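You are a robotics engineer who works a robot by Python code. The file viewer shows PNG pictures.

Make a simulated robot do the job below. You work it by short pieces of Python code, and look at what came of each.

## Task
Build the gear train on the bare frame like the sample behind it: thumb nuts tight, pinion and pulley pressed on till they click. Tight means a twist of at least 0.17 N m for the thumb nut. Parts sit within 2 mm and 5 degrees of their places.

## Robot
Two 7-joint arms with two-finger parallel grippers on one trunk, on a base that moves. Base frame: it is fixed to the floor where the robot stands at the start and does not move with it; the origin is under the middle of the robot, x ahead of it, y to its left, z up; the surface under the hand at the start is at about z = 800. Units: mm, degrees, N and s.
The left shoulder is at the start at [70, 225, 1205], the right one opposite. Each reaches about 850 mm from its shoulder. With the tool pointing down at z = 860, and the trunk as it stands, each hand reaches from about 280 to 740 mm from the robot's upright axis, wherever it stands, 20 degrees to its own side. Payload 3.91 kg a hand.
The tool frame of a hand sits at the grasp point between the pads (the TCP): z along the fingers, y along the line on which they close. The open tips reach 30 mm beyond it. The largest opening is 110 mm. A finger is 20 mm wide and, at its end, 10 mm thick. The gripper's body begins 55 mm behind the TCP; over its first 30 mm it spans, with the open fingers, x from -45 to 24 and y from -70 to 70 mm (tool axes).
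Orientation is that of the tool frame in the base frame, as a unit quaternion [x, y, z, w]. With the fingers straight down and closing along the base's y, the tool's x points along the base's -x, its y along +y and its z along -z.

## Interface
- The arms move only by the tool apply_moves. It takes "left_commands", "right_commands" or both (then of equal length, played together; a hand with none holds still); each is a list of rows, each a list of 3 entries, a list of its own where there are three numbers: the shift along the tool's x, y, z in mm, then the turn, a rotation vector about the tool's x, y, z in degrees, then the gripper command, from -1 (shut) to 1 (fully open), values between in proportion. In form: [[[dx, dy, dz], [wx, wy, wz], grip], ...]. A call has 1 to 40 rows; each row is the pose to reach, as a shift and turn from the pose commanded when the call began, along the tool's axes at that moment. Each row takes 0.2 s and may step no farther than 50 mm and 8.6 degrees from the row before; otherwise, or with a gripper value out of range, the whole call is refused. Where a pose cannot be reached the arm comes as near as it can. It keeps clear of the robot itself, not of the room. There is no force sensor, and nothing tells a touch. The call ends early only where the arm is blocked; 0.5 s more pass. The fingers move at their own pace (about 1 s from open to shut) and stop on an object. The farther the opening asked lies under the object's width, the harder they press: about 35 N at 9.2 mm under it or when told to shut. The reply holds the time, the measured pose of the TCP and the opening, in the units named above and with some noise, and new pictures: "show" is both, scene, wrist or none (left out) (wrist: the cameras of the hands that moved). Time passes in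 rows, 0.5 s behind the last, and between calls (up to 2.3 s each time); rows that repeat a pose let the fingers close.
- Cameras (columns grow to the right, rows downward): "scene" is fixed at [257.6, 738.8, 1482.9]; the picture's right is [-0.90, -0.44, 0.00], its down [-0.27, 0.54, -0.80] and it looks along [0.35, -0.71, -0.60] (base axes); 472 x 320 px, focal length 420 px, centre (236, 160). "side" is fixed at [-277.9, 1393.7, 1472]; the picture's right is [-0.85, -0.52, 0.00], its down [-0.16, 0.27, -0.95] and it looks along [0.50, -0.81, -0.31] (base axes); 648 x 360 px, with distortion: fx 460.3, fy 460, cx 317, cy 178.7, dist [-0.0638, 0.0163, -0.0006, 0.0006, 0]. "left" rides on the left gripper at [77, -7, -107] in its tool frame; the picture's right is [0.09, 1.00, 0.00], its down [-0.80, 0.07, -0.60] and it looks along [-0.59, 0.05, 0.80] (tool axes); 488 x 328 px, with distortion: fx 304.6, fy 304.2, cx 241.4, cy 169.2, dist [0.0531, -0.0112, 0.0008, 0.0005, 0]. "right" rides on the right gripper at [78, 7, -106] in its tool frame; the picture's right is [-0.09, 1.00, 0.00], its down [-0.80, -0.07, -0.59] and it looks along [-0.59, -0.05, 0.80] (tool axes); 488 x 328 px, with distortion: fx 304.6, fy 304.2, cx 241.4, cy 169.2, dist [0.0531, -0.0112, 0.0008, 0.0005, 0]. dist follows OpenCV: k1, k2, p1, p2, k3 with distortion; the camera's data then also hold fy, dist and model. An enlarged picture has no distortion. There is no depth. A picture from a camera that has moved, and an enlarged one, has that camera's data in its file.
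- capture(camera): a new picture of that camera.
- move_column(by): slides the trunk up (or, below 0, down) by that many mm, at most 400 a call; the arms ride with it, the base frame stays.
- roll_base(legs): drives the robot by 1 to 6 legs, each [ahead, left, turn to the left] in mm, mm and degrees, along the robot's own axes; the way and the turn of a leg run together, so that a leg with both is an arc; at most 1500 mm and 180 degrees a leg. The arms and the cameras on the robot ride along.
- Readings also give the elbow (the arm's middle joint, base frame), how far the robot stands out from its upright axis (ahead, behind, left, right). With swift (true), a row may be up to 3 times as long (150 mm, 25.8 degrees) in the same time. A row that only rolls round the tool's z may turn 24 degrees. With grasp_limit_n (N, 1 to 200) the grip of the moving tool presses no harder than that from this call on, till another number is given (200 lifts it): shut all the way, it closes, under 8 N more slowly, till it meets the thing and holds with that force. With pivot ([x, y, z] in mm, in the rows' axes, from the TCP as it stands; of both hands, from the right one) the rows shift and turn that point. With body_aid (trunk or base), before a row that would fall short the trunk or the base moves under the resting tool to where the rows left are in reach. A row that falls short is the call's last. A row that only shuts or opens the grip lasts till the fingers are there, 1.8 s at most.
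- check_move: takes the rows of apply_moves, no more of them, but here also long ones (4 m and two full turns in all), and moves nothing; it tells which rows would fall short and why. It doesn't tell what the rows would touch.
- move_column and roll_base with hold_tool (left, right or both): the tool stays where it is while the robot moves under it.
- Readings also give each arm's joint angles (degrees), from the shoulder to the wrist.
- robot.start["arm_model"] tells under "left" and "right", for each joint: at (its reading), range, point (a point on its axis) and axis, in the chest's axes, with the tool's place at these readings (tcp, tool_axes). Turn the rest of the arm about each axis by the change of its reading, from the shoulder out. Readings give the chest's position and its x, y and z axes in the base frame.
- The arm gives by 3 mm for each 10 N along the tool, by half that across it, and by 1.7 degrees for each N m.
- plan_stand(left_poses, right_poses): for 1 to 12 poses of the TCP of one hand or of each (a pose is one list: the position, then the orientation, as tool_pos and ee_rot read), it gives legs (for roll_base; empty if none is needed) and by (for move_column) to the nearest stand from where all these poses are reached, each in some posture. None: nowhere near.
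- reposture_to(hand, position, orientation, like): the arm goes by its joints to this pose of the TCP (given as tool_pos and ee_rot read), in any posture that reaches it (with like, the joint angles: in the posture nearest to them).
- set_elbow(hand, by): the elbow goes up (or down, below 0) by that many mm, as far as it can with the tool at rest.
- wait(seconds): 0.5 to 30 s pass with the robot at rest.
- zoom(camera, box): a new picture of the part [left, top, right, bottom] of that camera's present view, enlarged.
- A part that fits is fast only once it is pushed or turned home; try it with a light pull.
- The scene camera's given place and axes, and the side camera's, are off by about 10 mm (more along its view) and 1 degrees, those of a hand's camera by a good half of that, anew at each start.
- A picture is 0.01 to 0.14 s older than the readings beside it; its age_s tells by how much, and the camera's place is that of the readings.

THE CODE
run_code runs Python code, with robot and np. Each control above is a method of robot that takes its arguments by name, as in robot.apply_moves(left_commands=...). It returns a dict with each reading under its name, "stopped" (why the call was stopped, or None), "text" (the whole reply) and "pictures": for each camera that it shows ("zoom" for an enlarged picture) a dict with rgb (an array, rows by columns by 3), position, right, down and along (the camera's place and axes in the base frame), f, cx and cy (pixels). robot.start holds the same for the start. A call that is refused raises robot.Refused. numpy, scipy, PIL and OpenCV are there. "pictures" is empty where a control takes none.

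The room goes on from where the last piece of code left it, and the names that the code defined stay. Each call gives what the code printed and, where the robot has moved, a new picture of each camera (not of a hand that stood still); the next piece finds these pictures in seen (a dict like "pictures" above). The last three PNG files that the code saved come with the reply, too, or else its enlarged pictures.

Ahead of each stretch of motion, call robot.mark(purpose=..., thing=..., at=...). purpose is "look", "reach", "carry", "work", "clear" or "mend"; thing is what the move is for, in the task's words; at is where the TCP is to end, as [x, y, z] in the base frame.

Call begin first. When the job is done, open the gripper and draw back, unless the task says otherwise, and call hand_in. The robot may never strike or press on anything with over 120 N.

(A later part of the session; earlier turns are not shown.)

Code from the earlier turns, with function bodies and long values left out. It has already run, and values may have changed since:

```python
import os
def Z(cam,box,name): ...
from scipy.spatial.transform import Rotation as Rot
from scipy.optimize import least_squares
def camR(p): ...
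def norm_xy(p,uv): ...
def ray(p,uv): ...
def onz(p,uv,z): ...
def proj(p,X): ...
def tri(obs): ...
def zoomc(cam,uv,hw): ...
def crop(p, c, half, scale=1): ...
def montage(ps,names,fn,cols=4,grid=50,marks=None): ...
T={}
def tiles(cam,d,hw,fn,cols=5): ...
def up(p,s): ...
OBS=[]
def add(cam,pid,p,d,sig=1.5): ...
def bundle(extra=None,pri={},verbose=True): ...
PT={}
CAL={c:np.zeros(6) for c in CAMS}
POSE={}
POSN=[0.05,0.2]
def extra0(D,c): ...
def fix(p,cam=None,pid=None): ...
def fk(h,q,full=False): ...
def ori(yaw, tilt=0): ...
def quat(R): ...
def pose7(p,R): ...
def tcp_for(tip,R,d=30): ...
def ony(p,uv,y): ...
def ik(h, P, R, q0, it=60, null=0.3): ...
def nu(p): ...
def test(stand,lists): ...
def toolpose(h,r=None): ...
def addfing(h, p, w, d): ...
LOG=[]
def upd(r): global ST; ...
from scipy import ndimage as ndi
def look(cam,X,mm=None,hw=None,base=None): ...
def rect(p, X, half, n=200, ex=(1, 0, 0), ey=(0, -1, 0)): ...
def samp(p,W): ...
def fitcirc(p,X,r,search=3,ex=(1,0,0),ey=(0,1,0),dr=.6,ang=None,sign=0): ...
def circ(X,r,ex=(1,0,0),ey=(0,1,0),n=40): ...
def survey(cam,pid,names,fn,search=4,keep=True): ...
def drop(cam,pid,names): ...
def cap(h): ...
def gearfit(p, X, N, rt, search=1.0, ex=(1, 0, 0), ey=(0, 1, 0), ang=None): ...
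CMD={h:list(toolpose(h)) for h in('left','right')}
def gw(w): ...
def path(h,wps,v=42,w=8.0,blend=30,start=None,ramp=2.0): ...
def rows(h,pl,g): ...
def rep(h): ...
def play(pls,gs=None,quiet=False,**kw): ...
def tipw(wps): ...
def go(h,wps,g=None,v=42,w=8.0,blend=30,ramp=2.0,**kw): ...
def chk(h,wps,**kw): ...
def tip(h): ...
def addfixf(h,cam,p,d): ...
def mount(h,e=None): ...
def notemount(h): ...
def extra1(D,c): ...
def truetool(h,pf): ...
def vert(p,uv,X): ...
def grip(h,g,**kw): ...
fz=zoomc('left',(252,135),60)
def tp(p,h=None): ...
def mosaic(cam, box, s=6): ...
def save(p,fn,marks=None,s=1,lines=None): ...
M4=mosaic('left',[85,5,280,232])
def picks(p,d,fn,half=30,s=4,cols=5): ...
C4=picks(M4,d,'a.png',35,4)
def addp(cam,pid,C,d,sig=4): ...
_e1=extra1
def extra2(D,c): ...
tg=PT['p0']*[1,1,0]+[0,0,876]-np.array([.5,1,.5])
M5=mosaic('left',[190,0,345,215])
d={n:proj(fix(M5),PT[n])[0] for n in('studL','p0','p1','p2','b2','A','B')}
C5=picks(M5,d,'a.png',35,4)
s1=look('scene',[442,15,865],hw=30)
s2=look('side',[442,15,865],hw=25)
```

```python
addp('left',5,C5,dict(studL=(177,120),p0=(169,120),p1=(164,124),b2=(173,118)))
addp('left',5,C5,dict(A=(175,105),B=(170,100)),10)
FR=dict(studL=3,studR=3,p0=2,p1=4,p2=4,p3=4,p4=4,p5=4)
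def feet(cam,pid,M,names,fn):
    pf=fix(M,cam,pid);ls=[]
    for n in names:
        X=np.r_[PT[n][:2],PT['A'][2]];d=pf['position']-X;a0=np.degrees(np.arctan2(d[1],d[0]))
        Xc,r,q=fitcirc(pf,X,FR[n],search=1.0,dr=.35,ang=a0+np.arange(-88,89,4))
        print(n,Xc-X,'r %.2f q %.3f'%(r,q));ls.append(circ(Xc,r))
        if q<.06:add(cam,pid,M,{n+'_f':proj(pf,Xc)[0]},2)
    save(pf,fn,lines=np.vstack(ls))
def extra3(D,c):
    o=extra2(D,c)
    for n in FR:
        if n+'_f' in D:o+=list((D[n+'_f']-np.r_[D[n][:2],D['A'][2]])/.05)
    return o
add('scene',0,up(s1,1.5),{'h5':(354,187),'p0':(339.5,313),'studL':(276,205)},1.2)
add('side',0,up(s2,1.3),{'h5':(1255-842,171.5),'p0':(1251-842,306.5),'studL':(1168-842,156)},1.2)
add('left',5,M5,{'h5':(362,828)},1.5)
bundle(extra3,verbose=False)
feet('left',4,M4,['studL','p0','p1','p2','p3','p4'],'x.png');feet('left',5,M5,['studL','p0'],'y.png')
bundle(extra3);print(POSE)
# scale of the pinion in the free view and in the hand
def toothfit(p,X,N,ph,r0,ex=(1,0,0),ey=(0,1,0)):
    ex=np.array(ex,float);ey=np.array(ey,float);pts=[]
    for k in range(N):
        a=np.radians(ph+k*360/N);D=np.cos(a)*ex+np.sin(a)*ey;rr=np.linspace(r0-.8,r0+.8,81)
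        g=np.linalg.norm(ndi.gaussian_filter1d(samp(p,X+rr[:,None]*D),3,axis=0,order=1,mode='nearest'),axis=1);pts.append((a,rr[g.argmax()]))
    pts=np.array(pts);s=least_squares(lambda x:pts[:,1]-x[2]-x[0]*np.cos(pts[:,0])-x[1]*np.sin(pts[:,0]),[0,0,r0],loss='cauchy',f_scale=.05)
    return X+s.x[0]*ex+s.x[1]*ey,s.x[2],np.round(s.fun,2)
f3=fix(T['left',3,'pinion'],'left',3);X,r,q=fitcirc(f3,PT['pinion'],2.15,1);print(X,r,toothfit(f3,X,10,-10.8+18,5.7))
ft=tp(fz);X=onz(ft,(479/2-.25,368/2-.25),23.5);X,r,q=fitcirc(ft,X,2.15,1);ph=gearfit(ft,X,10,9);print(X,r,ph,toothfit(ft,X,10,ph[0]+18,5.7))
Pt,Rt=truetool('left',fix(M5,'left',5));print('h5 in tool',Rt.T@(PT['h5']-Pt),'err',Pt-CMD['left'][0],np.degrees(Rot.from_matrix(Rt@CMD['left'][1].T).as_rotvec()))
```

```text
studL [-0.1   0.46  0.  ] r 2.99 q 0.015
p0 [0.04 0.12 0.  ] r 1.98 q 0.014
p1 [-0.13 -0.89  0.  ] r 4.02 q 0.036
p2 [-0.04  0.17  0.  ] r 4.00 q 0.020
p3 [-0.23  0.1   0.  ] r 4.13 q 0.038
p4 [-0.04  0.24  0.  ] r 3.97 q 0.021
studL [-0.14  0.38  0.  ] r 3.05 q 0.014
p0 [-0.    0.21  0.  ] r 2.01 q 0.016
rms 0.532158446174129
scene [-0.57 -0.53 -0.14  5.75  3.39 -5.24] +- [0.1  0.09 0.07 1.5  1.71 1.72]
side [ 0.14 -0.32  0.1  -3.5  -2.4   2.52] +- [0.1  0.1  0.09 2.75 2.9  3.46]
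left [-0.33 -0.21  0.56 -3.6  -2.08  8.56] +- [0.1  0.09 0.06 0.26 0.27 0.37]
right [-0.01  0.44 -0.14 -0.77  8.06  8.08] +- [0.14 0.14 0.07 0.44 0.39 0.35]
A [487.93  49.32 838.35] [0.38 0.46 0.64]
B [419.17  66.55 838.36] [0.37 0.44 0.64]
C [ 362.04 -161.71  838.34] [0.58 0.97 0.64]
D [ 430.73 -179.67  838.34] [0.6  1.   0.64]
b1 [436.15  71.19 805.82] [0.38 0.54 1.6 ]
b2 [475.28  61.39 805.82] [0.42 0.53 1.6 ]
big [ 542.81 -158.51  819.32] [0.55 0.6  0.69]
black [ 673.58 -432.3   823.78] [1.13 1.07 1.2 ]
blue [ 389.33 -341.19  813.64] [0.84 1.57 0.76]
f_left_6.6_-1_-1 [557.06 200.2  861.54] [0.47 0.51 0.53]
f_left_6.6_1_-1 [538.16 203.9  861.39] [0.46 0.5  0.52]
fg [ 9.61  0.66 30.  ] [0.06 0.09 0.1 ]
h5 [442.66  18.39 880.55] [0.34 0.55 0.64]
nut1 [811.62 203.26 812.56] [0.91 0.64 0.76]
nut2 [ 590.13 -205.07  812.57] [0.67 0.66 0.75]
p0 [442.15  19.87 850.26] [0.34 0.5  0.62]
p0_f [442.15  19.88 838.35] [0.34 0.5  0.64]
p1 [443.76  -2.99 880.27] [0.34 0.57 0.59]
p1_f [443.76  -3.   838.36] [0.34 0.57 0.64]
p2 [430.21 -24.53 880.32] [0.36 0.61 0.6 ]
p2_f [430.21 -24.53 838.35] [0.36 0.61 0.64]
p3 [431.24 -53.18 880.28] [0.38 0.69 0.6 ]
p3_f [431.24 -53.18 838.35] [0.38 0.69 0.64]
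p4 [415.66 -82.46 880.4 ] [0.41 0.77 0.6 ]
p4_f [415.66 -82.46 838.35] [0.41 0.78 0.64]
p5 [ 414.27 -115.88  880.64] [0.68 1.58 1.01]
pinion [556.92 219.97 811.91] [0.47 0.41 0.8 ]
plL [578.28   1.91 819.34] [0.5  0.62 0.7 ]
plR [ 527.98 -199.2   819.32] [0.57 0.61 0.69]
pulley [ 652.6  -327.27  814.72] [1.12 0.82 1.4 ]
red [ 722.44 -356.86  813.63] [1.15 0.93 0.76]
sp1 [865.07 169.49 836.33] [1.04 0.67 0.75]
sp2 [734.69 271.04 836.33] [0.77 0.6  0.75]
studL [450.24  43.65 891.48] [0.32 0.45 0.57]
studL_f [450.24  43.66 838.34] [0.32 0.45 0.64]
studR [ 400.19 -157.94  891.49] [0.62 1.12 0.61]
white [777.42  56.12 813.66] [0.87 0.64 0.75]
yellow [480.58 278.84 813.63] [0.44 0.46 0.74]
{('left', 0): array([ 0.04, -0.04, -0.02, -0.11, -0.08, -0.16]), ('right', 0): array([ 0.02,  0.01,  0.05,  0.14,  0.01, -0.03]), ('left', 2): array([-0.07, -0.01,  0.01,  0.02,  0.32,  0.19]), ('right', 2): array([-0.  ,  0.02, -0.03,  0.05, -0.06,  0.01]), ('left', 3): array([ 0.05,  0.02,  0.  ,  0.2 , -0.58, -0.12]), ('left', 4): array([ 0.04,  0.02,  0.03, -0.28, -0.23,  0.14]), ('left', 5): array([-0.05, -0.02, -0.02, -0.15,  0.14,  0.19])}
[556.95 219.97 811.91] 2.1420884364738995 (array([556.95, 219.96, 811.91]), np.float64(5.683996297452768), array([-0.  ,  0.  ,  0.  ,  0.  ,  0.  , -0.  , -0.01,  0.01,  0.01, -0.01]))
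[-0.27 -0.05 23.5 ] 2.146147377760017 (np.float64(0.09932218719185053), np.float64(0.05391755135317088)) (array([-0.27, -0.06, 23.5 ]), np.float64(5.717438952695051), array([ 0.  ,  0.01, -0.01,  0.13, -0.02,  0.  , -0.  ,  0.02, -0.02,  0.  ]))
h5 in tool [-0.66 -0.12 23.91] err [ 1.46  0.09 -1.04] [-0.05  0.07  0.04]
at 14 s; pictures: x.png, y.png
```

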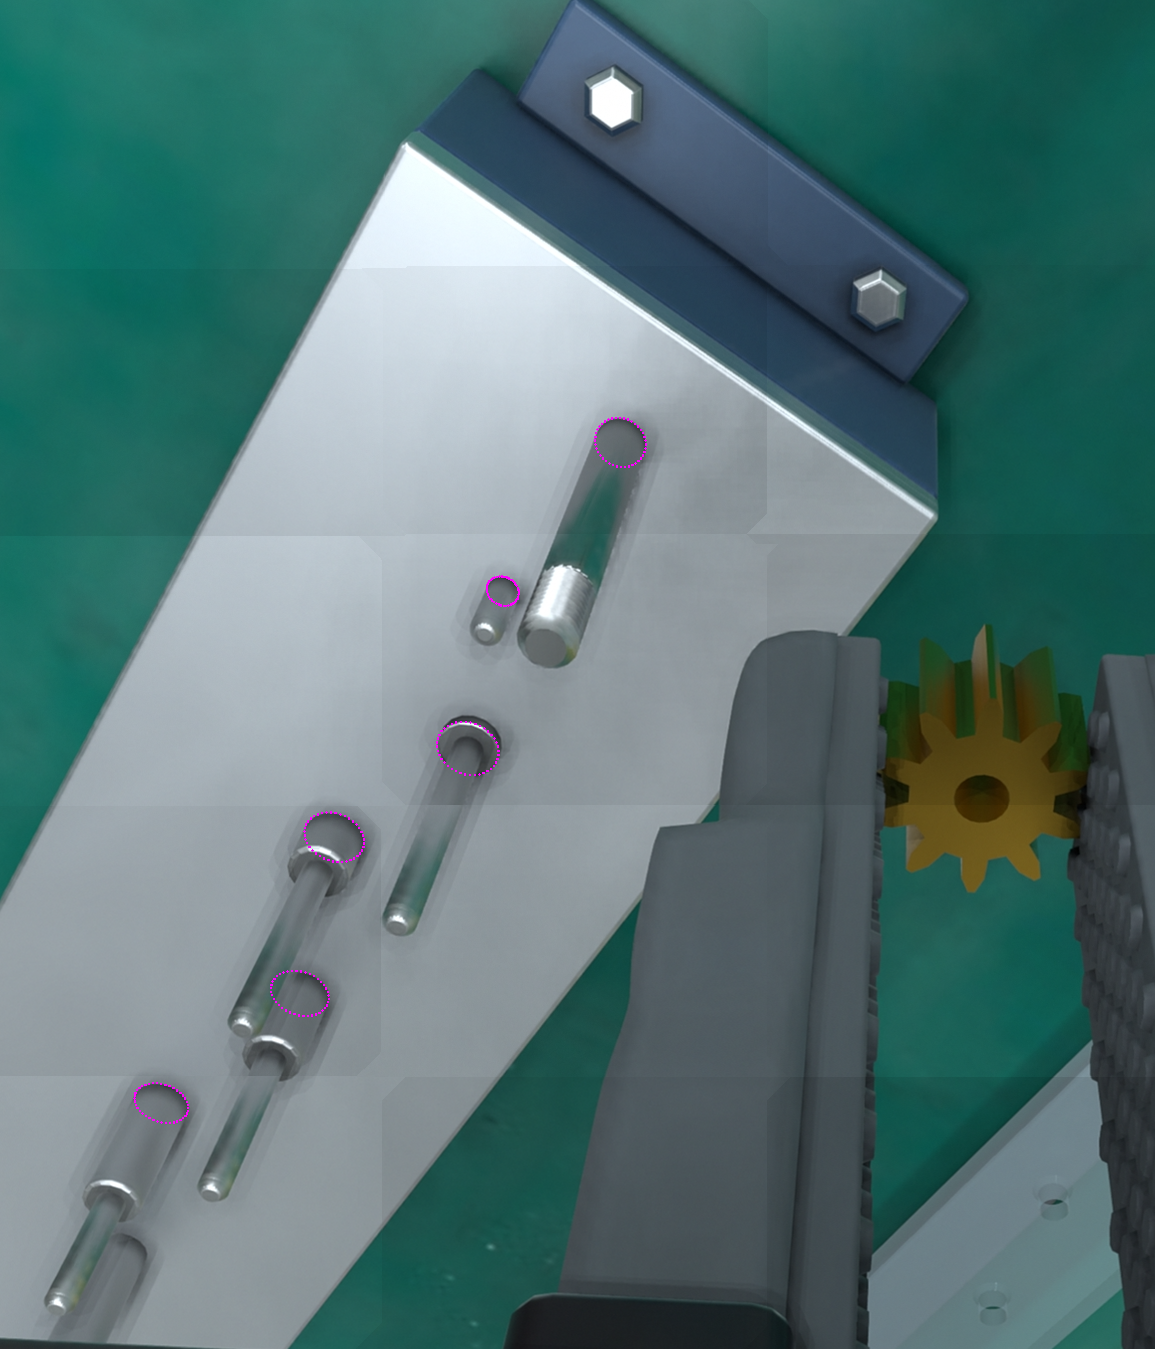

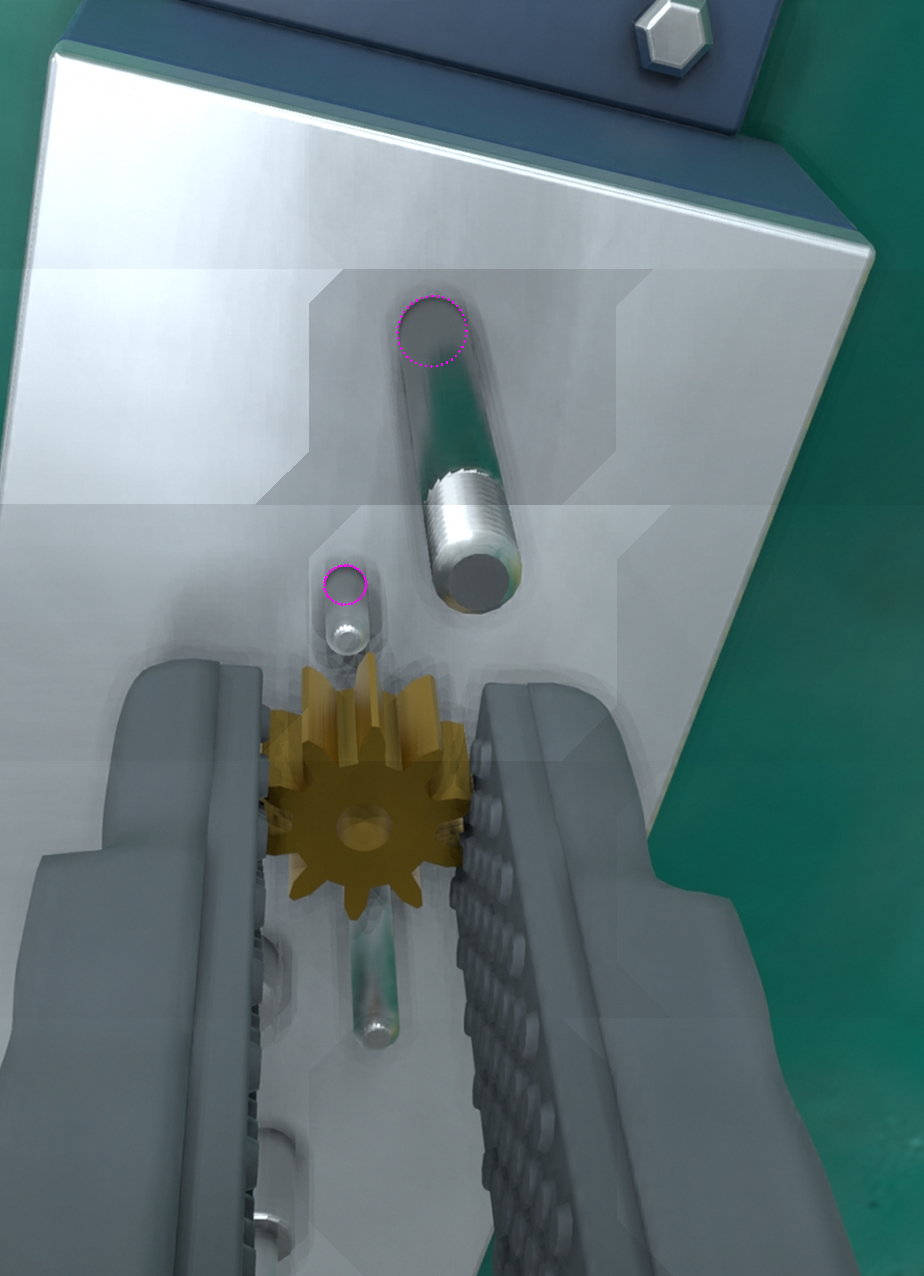

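```python
drop('left',4,['p1_f']);PT.pop('p1_f')
bundle(extra3,verbose=False)
Pt,Rt=truetool('left',fix(M5,'left',5))
HOLD=onz(tp(M5),(362,828),23.4);print(HOLD)
Xp=Pt+Rt@HOLD;dl=PT['p0']+[0,0,14]-Xp;print(Xp,PT['p0'],dl)
def nudge(h,d,rot=None,g=None,v=15,**kw):
    R=CMD[h][1] if rot is None else Rot.from_rotvec(np.radians(rot)).as_matrix()@CMD[h][1]
    return go(h,[(tip(h)+d,R)],g=g,v=v,**kw)
nudge('left',dl,v=10)
cap('left');print(notemount('left'))
M6=mosaic('left',[175,0,355,215]);
d={n:proj(fix(M6),PT[n])[0] for n in('studL','p1','A','B')}
C6=picks(M6,d,'a.png',45,3)
s1=look('scene',[442,19,855],hw=20);s2=look('side',[442,19,855],hw=17)
montage([up(s1,1.5),up(s2,1.3)],['scene','side'],'c.png',2)
```

```text
[-0.34 -0.15 23.4 ]
[442.65  18.69 880.99] [442.14  19.93 850.37] [ -0.51   1.23 -16.63]
["left joints allow a turn about the tool's z of: [290.0, -70.0]"]
left t 15.0 pos [441.2  20.8 890.4] tip [441.11  20.72 860.4 ] meas-cmd [0.3  0.6  1.53] rot [-0.15  0.17  0.09] w 15.8 q [106.9, 29.7, -118.3, 133.7, -65.6, -2.7, 106.0] chest z 1205.2
[  76.44   -7.54 -108.31]
at 15 s; pictures: scene, left, side, a.png, c.png
```

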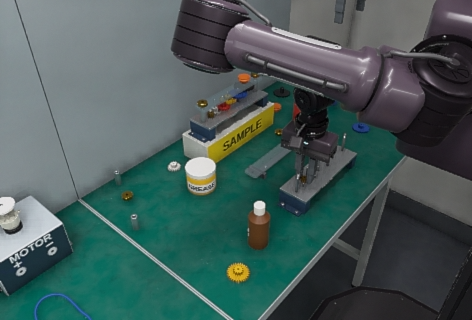

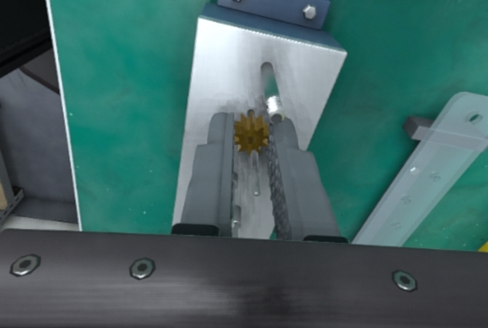

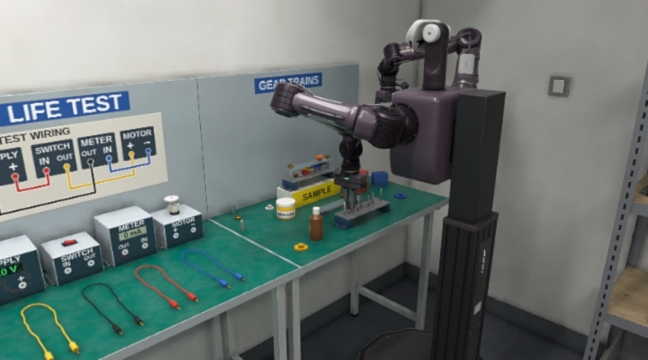

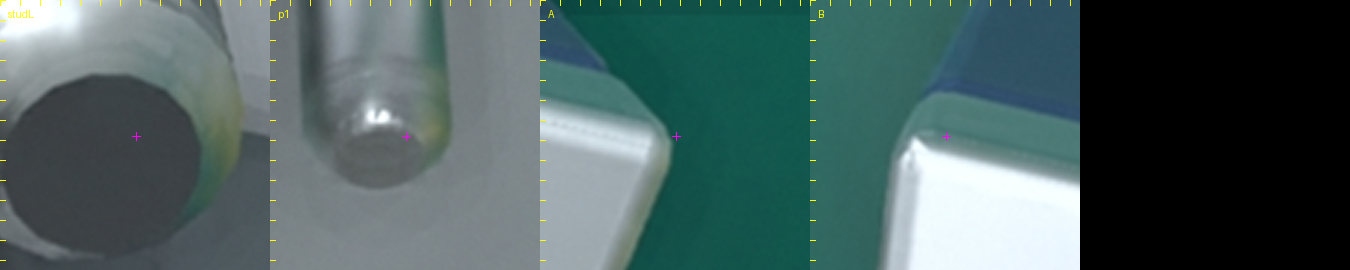

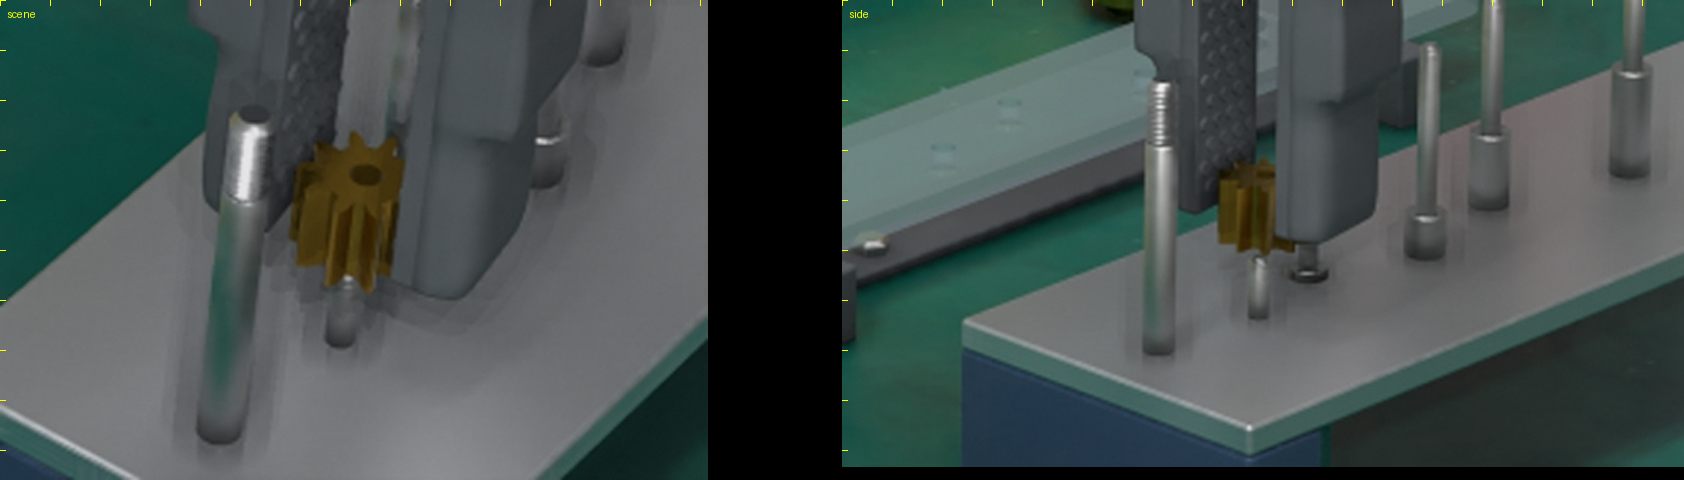

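```python
addp('left',6,C6,dict(studL=(102,165),p1=(110,160)),3)
addp('left',6,C6,dict(A=(110,140),B=(104,150)),7)
POSN[:]=[0.1,0.6]
def pnp(cam,pid):
    ob=[o for o in OBS if o['cam']==cam and o['pid']==pid and o['n'] in PT]
    def f(q):
        e=CAL[cam]+q;Ri=Rot.from_rotvec(np.radians(e[:3])).inv();out=[]
        for o in ob:
            v=Ri.apply(o['R'].T@(PT[o['n']]-o['o'])-e[3:]);out+=list((v[:2]/v[2]-o['xy'])/o['s'])
        return np.r_[out,q[:3]/POSN[0],q[3:]/POSN[1]]
    s=least_squares(f,np.zeros(6),loss='soft_l1',f_scale=2);POSE[cam,pid]=s.x
    print('pnp',s.x,'+-',np.sqrt(np.diag(np.linalg.inv(s.jac.T@s.jac))),{o['n']:s.fun[2*i:2*i+2].round(1).tolist() for i,o in enumerate(ob)})
pnp('left',6);feet('left',6,M6,['studL'],'x.png');pnp('left',6)
Pt,Rt=truetool('left',fix(M6,'left',6));Xp=Pt+Rt@HOLD;print(Xp,PT['p0']-Xp,'err',Pt-CMD['left'][0])
print('scene',onz(fix(up(s1,1.5)),(366,175),Xp[2]))
os.remove('x.png')
```

```text
pnp [-0.02  0.03  0.04  0.65 -0.64  0.46] +- [0.08 0.08 0.07 0.18 0.18 0.24] {'studL': [0.0, -0.4], 'p1': [0.0, -0.2], 'A': [0.5, 1.6], 'B': [-0.3, 0.3]}
studL [-0.06  0.08  0.  ] r 3.03 q 0.017
pnp [-0.03  0.04  0.05  0.64 -0.66  0.49] +- [0.07 0.08 0.07 0.18 0.18 0.23] {'studL': [-0.0, -0.5], 'p1': [-0.0, -0.3], 'A': [0.5, 1.5], 'B': [-0.4, 0.2], 'studL_f': [0.3, 0.3]}
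[441.38  19.82 866.99] [  0.76   0.11 -16.62] err [ 0.71 -0.03  1.52]
scene [441.28  19.85 866.99]
at 15 s; pictures: none, as the robot has not moved
```

```python
print(seen['left']['position'],M6['position']);cap('left');print(seen['left']['position'])
p=look('left',PT['studL']);p6=fix(M6,'left',6);q=dict(p);
for k in('position','right','down','along'):q[k]=p6[k]
print(fitcirc(q,PT['studL'],2,1),fitcirc(p6,PT['studL'],2,1))
print(LOG[-1]['text'])
```

```text
[441.9  97.9 998.5] [441.9  97.9 998.5]
[441.9  97.9 998.5]
(array([450.22,  43.67, 891.56]), np.float64(1.9809653364283404), 0.0177985064366801) (array([450.23,  43.68, 891.56]), np.float64(1.9804490266206294), 0.011112892828759742)
t: 15.0
left_tool_pos: [441.2, 20.8, 890.4]
left_ee_rot: [0.743, 0.67, -0.002, 0.0]
left_gripper_width: 15.8
left_joint angles: [106.9, 29.7, -118.3, 133.7, -65.6, -2.7, 106.0]
left_elbow: [524.3, 268.0, 1277.8]
right_tool_pos: [481.7, -372.0, 1136.0]
right_ee_rot: [0.106, 0.994, 0.001, 0.0]
right_gripper_width: 109.9
right_joint angles: [-15.4, 139.8, 30.6, 113.9, -71.9, 45.1, 142.3]
right_elbow: [188.1, -447.0, 1427.5]
left joints allow a turn about the tool's z of: [290.0, -70.0]
trunk travel left (down, up): [-700.0, 240.0]
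robot x, y, heading: [129.4, -13.4, -12.1]
stands out: [474.0, 265.0, 431.0, 491.0]
chest position: [130.5, -13.0, 1205.2]
chest axes: [[0.9778, -0.2093, -0.0034], [0.2093, 0.9778, 0.0006], [0.0032, -0.0013, 1.0]]
at 15 s; pictures: 172_zoom.png
```

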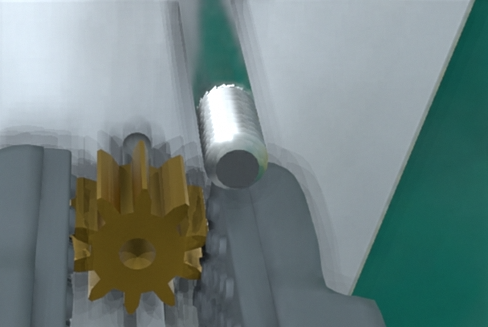

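```python
robot.mark(purpose='carry',thing='pinion',at=[442,20,881])
go('left',[(tip('left')+[.7,.1,-3],CMD['left'][1]),(tip('left')+[.7,.1,-9],CMD['left'][1])],v=4,blend=0,ramp=0)
def autolocate(h,pid,tips=(),ft=(),show=None):
    cap(h);ps=[];mk=[]
    for n in list(tips)+[k+'_f' for k in ft]:
        p=look(h,PT[n]);pf=fix(p,h,pid);T[h,pid,n]=p
        if n.endswith('_f'):
            d=pf['position']-PT[n];X,r,q=fitcirc(pf,PT[n],FR[n[:-2]],search=2,dr=.35,ang=np.degrees(np.arctan2(d[1],d[0]))+np.arange(-88,89,4))
        else: X,r,q=fitcirc(pf,PT[n],TR[n],2,dr=.3)
        uv=proj(pf,X)[0];print(n,X-PT[n],'r %.2f q %.3f'%(r,q));drop(h,pid,[n]);add(h,pid,p,{n:uv},1.2)
        c=crop(pf,uv,70,1.5);ps.append(c);mk.append(proj(c,circ(X,r)))
    pnp(h,pid)
    if show:montage(ps,list(tips)+list(ft),show,6,0,mk)
    return truetool(h,fix(seen[h],h,pid))
TR=dict(studL=2,studR=2,p0=1,p1=1.1,p2=1.1,p3=1.1,p4=1.1,p5=1.1)
Pt,Rt=autolocate('left',7,['studL'],['studL'])
Xp=Pt+Rt@HOLD;print(Xp,PT['p0']-Xp,'err',Pt-CMD['left'][0])
s1=look('scene',[442,19,850],hw=20);s2=look('side',[442,19,850],hw=17)
montage([up(s1,1.5),up(s2,1.3)],['scene','side'],'c.png',2)
```

```text
["left joints allow a turn about the tool's z of: [290.0, -70.0]"]
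left t 15.9 pos [441.4  20.4 881.7] tip [441.36  20.36 851.7 ] meas-cmd [-0.2   0.1   1.83] rot [-0.08  0.09  0.09] w 15.8 q [106.3, 28.8, -119.9, 133.0, -64.2, -4.1, 105.7] chest z 1205.9
studL [-0.42 -0.18  0.  ] r 1.99 q 0.017
studL_f [-0.44  0.06  0.  ] r 3.03 q 0.015
pnp [-0.04  0.02  0.    0.42 -0.2   0.26] +- [0.09 0.09 0.1  0.21 0.21 0.53] {'studL': [0.1, -0.6], 'studL_f': [-0.0, 0.6]}
[441.81  20.23 859.43] [ 0.34 -0.3  -9.07] err [0.38 0.31 2.96]
at 16 s; pictures: scene, left, side, c.png
```

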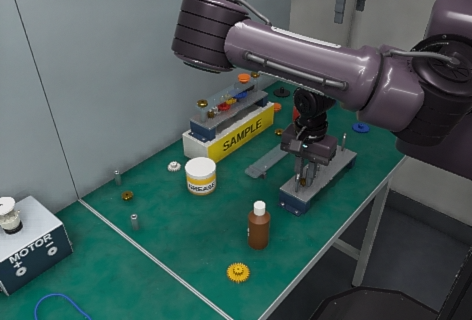

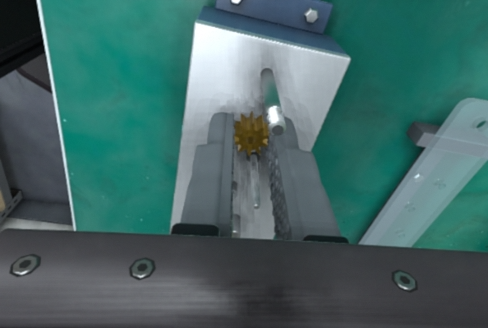

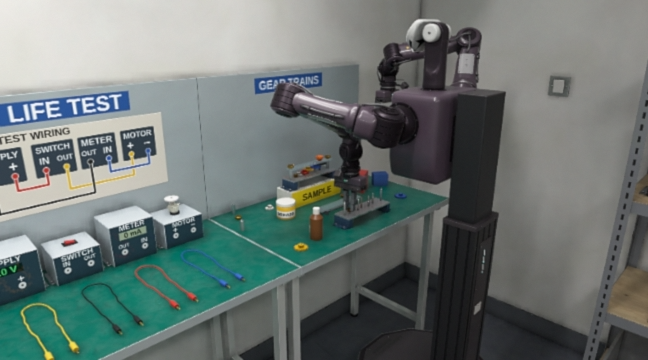

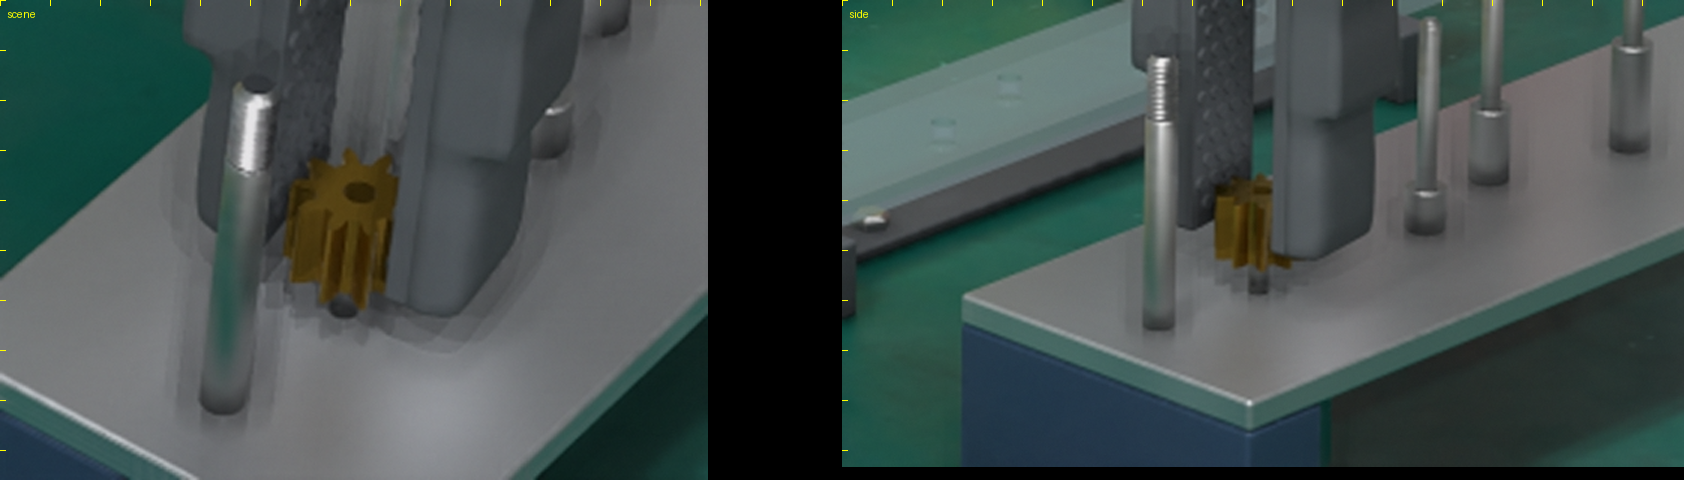

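```python
robot.mark(purpose='work',thing='pinion',at=[442,20,874])
nudge('left',[.2,-.2,-14],v=4,ramp=0)
def inhand(h,X,r,search=2,p=None):
    if p is None:
        b=tp(seen[h],h);p=zoomc(h,proj(b,X)[0],41)
    return fitcirc(tp(p,h),X,r,search),p
def stat(pid):
    Pt,Rt=autolocate('left',pid,['studL'],['studL'])
    (X,r,q),p=inhand('left',HOLD,2.15);print('hole in tool',X,r,q)
    Xp=Pt+Rt@HOLD;print('top',Xp,'err',Pt-CMD['left'][0])
    s2=look('side',[442,19,850],hw=17);montage([p,s2],['hand','side'],'c.png',2)
stat(8)
```

```text
["left joints allow a turn about the tool's z of: [280.0, -70.0]"]
left t 16.9 pos [441.   20.6 875.4] tip [441.    20.52 845.4 ] meas-cmd [-0.8   0.5   9.53] rot [-0.16  0.01 -0.  ] w 15.9 q [105.0, 28.6, -120.7, 131.9, -63.7, -5.4, 104.6] chest z 1207.3
studL [-0.63 -0.89  0.  ] r 1.98 q 0.016
studL_f [-0.7  -0.73  0.  ] r 3.01 q 0.014
pnp [ 0.02  0.03  0.01  0.62 -0.7   0.01] +- [0.09 0.09 0.1  0.21 0.2  0.5 ] {'studL': [0.0, -0.4], 'studL_f': [0.1, 0.2]}
hole in tool [-0.81  0.04 23.4 ] 2.1567297101365814 0.048896817389603206
top [442.08  19.92 851.12] err [0.42 0.19 8.64]
at 17 s; pictures: scene, left, side, c.png
```

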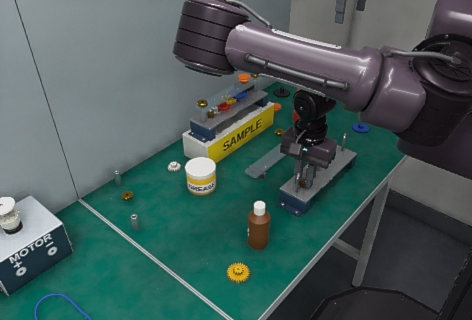

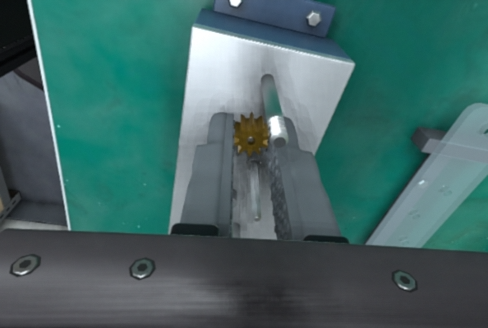

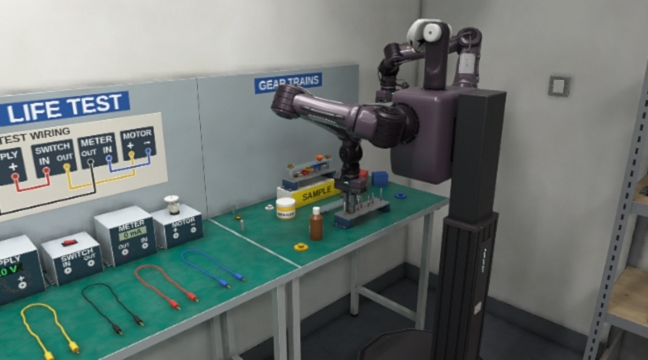

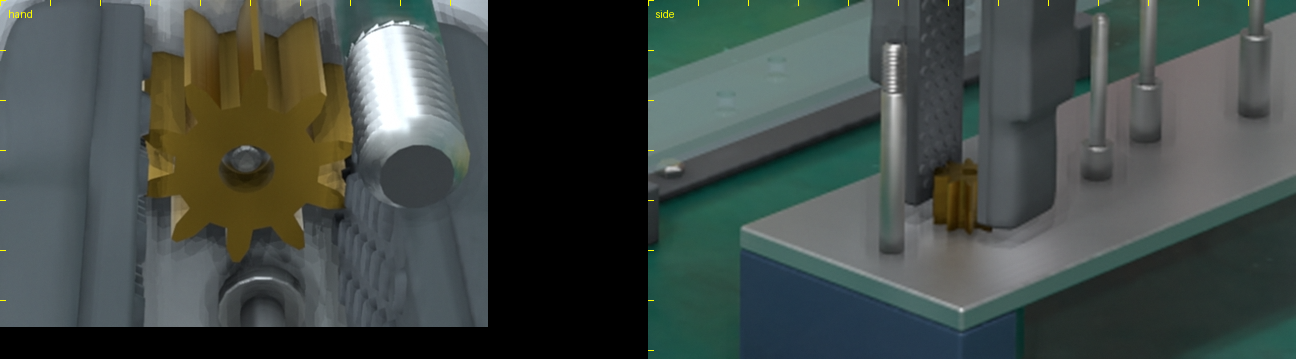

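```python
SA=mosaic('side',[275,150,345,200],12);save(SA,'a.png')
SB=mosaic('scene',[186,92,240,145],12);save(SB,'b.png');print(SA['rgb'].shape,SB['rgb'].shape)
```

```text
(600, 840, 3) (636, 648, 3)
at 17 s; pictures: a.png, b.png
```

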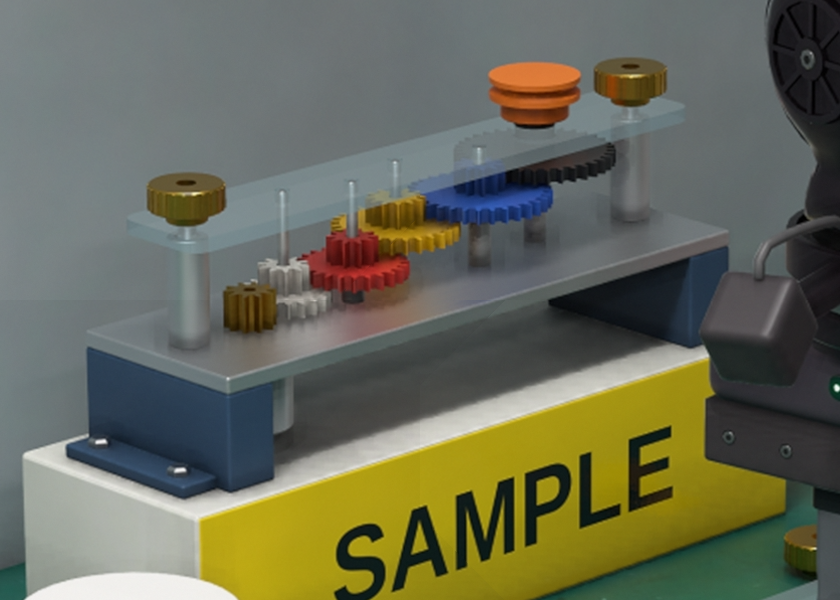

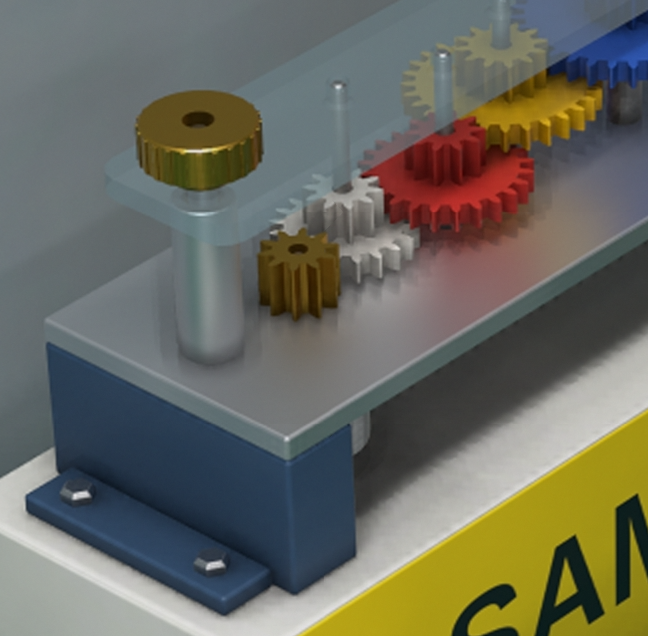

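```python
saf=fix(SA);sbf=fix(SB)
oa=dict(A=(87,331),B=(228,381),C=(728,231),p1=(282.5,190),p2=(351.5,180.5),p3=(395,160),p4=(479,146),b1=(178,469),b2=(99,440))
ob=dict(A=(46,321),B=(287,438),p1=(339,84),p2=(443,51),b1=(211,561),b2=(77,490))
def SX(x,X): return Rot.from_euler('z',x[3],degrees=True).apply(np.array(X)-PT['studL'])+PT['studL']+x[:3]
def f(x): return np.concatenate([proj(saf,SX(x,PT[k]))[0]-v+x[4:6] for k,v in oa.items()]+[proj(sbf,SX(x,PT[k]))[0]-v for k,v in ob.items()]+[x[4:6]/3])
s=least_squares(f,[280,-70,60,0,0,0]);print(s.x,s.fun.round(1));sx=s.x
z0=PT['A'][2]+sx[2]
def sh(p,uv,n): 
    uv=np.array(uv)-(sx[4:6] if p is saf else 0);return round(vert(p,uv,SX(sx,PT[n]))[2]-z0,2)
print('pinion',sh(saf,(250,289),'p0'),sh(sbf,(299,249),'p0'))
print('nut',sh(saf,(186,183),'studL'),sh(sbf,(199,120),'studL'),sh(saf,(630,66),'studR'))
print('pulley',sh(saf,(534,74),'p5'))
print('white',sh(sbf,(342,188),'p1'),'red',sh(sbf,(444,131),'p2'),'yellow',sh(sbf,(500,45),'p3'))
print('frame z',PT['A'][2])
```

```text
[280.27 -69.54  70.89   0.1   -1.     1.04] [-0.5  0.  -0.2 -2.3  0.2 -0.7 -0.5  1.1  0.   0.9  0.1  0.8  0.4  0.7  0.7 -0.5 -0.2 -0.1 -0.6 -0.7 -0.1  1.6 -0.5 -1.   0.   0.8  1.1 -0.9  0.
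  0.3 -0.3  0.3]
pinion 14.19 13.95
nut 55.62 55.43 55.45
pulley 60.39
white 16.43 red 22.7 yellow 29.22
frame z 838.4155989596476
at 17 s; pictures: none, as the robot has not moved
```

```python
robot.mark(purpose='work',thing='pinion',at=[442,20,877])
nudge('left',[0,0,12.5],v=6,ramp=0)
stat(9)
```

```text
["left joints allow a turn about the tool's z of: [280.0, -70.0]"]
left t 17.9 pos [441.4  20.9 879.4] tip [441.36  20.94 849.4 ] meas-cmd [-0.4   0.8   1.03] rot [0.09 0.08 0.09] w 15.8 q [105.5, 28.7, -119.9, 132.5, -64.3, -4.6, 105.4] chest z 1206.2
studL [-0.01 -0.87  0.  ] r 1.99 q 0.018
studL_f [-0.05 -0.74  0.  ] r 3.03 q 0.017
pnp [ 0.02  0.01  0.    0.05 -0.69  0.01] +- [0.09 0.09 0.1  0.2  0.21 0.5 ] {'studL': [-0.1, -0.3], 'studL_f': [0.1, 0.1]}
hole in tool [-0.95  0.08 23.4 ] 2.1926787081753583 0.02316305487828179
top [441.88  19.69 855.46] err [ 0.28 -0.08  0.49]
at 18 s; pictures: scene, left, side, c.png
```

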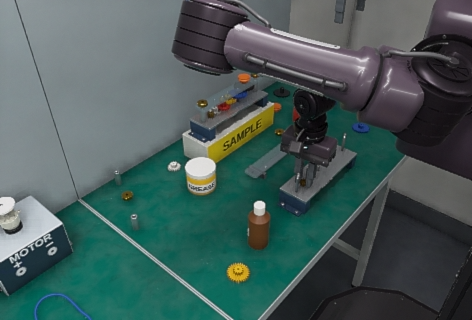

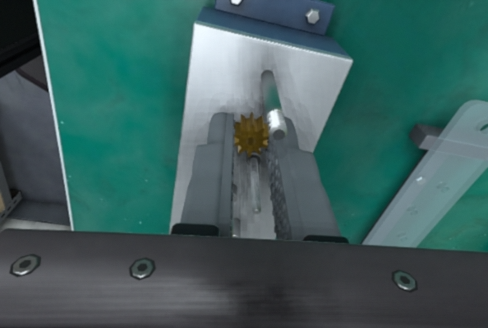

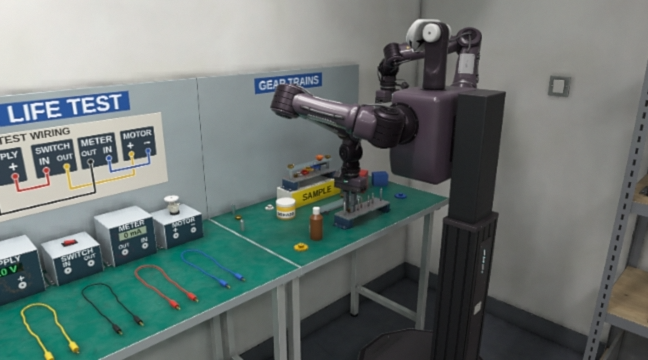

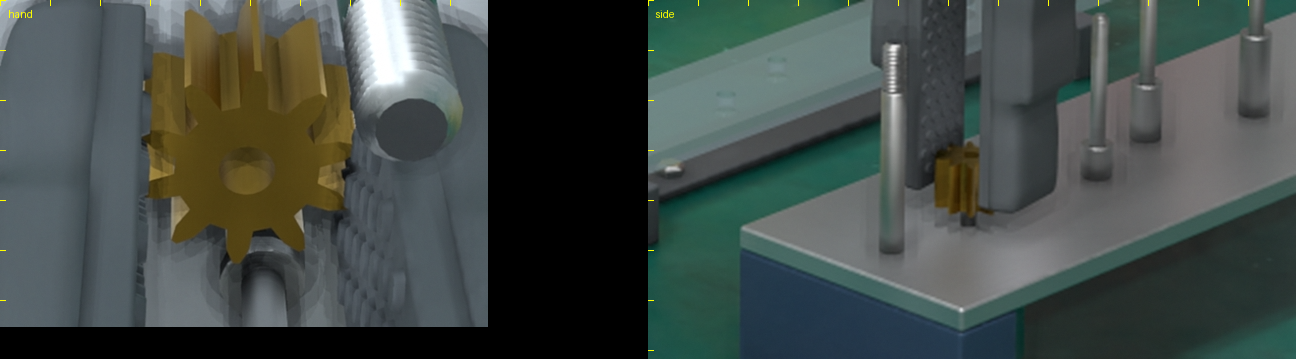

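```python
robot.mark(purpose='work',thing='pinion',at=[442,20,874])
t0=tip('left');Rc=CMD['left'][1]
pl=path('left',tipw([(t0+[.1,.1,8],Rc)]),v=6,ramp=0);pl+=[pl[-1]]
pl+=path('left',tipw([(t0+[.2,.1,-19],Rc)]),v=4,ramp=0,start=pl[-1]);pl+=[pl[-1]]
play({'left':pl})
stat(10)
```

```text
["left joints allow a turn about the tool's z of: [280.0, -70.0]"]
left t 20.1 pos [441.3  20.1 870.5] tip [441.26  20.14 840.5 ] meas-cmd [-0.7  -0.1  11.13] rot [ 0.09  0.08 -0.  ] w 15.9 q [103.7, 28.3, -120.6, 131.2, -63.9, -6.1, 104.3] chest z 1207.3
studL [-1.21 -0.03  0.  ] r 1.95 q 0.015
studL_f [-1.25 -0.09  0.  ] r 3.00 q 0.009
pnp [ 0.01  0.05  0.01  1.1  -0.03 -0.15] +- [0.09 0.09 0.1  0.21 0.19 0.49] {'studL': [0.1, 0.1], 'studL_f': [0.2, -0.1]}
hole in tool [-1.82  0.08 23.4 ] 1.830533952322749 0.0969983857855714
top [442.04  19.03 845.63] err [ 0.23 -0.86  9.66]
at 20 s; pictures: scene, left, side, c.png
```

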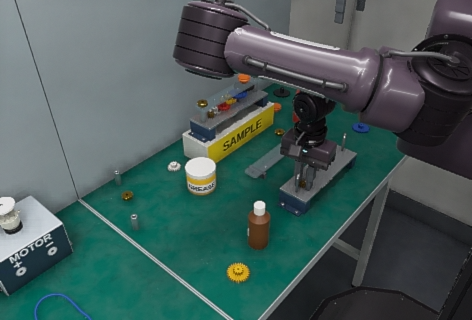

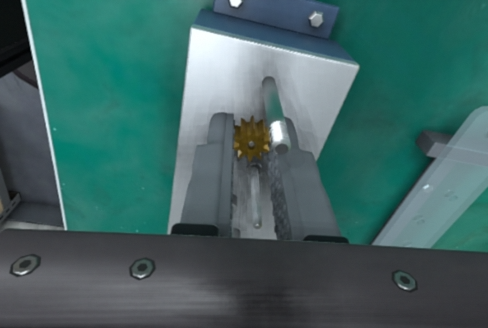

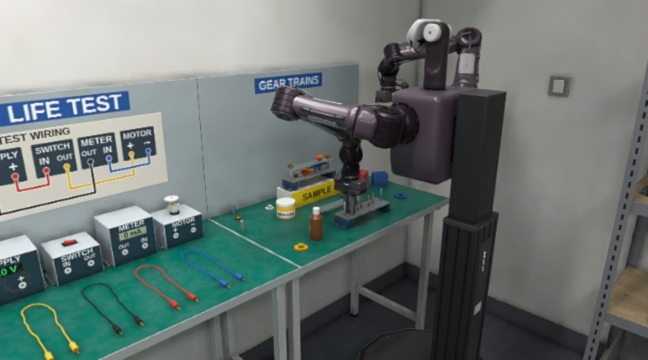

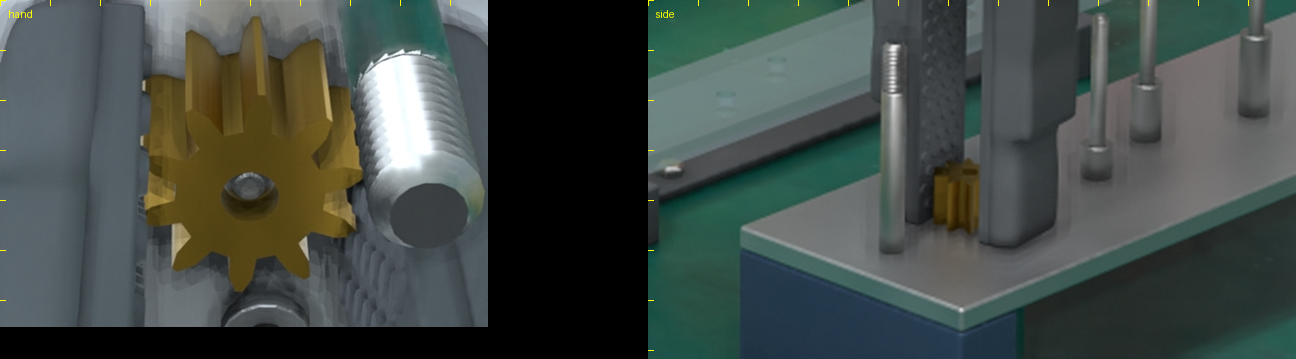

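```python
robot.mark(purpose='work',thing='pinion',at=[442,20,873])
nudge('left',[0,.3,13],v=6,ramp=0)
HOLD=np.array([-.4,0,18.])
stat(11)
```

```text
["left joints allow a turn about the tool's z of: [280.0, -70.0]"]
left t 21.0 pos [441.1  20.3 873.4] tip [441.1   20.22 843.4 ] meas-cmd [-0.9  -0.2   1.03] rot [-0.16  0.01  0.09] w 15.8 q [105.1, 28.4, -120.9, 132.2, -63.4, -5.6, 105.1] chest z 1205.4
studL [-0.62  0.43  0.  ] r 1.98 q 0.015
studL_f [-0.62  0.48  0.  ] r 3.02 q 0.001
pnp [-0.03  0.02  0.    0.56  0.31  0.13] +- [0.09 0.09 0.1  0.2  0.19 0.49] {'studL': [0.1, -0.2], 'studL_f': [0.0, 0.2]}
hole in tool [-0.03  0.02 18.  ] 2.1865248967028905 0.0017105821825975356
top [441.82  19.54 854.5 ] err [-0.16 -0.46  0.13]
at 21 s; pictures: scene, side, c.png
```

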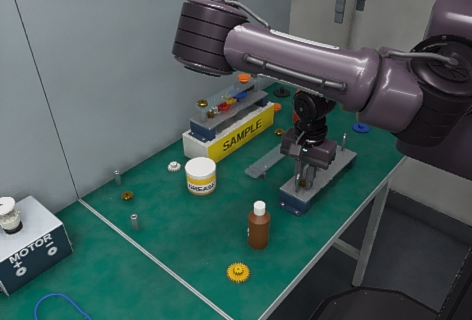

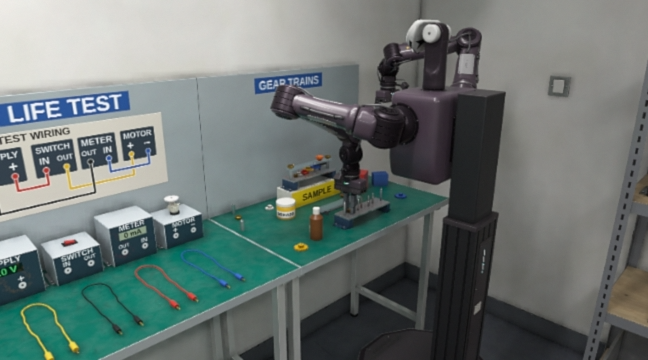

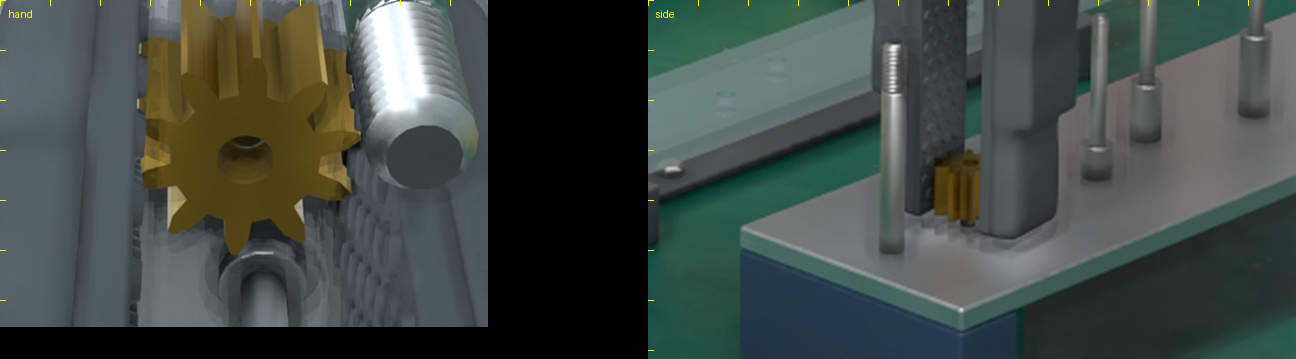

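```python
robot.mark(purpose='work',thing='pinion',at=[442,20,871])
t0=tip('left');Rc=CMD['left'][1]
pl=path('left',tipw([(t0+[.2,.2,11],Rc)]),v=6,ramp=0);pl+=[pl[-1]]
pl+=path('left',tipw([(t0+[.3,.3,-4],Rc)]),v=4,ramp=0,start=pl[-1])
play({'left':pl})
grip('left',gw(23),quiet=True)
nudge('left',[0,0,18],v=12,ramp=0)
grip('left',-1)
cap('left')
s1=look('scene',[442,19,850],hw=20);s2=look('side',[442,19,850],hw=17)
montage([up(s1,1.5),up(s2,1.3)],['scene','side'],'c.png',2);print(tip('left'))
```

```text
["left joints allow a turn about the tool's z of: [280.0, -70.0]"]
left t 22.8 pos [442.4  20.2 870.9] tip [442.31  20.12 840.9 ] meas-cmd [ 0.1  -0.6   2.53] rot [-0.15  0.17  0.09] w 15.8 q [104.6, 28.5, -120.8, 131.8, -63.6, -5.7, 104.7] chest z 1205.7
["left joints allow a turn about the tool's z of: [280.0, -70.0]"]
["left joints allow a turn about the tool's z of: [290.0, -70.0]"]
left t 24.4 pos [441.6  19.4 888.9] tip [441.51  19.32 858.9 ] meas-cmd [-0.7  -1.4   2.53] rot [-0.15  0.17 -0.  ] w 22.7 q [106.7, 29.4, -118.8, 133.2, -65.1, -2.9, 105.7] chest z 1205.7
["left joints allow a turn about the tool's z of: [290.0, -70.0]"]
left t 25.4 pos [441.9  19.1 887.2] tip [441.77  19.06 857.2 ] meas-cmd [-0.4  -1.7   0.83] rot [-0.07  0.25 -0.  ] w 0.0 q [106.6, 29.2, -118.8, 133.1, -65.1, -2.9, 105.7] chest z 1205.7
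[442.3   20.8  856.37]
at 25 s; pictures: scene, left, side, c.png
```

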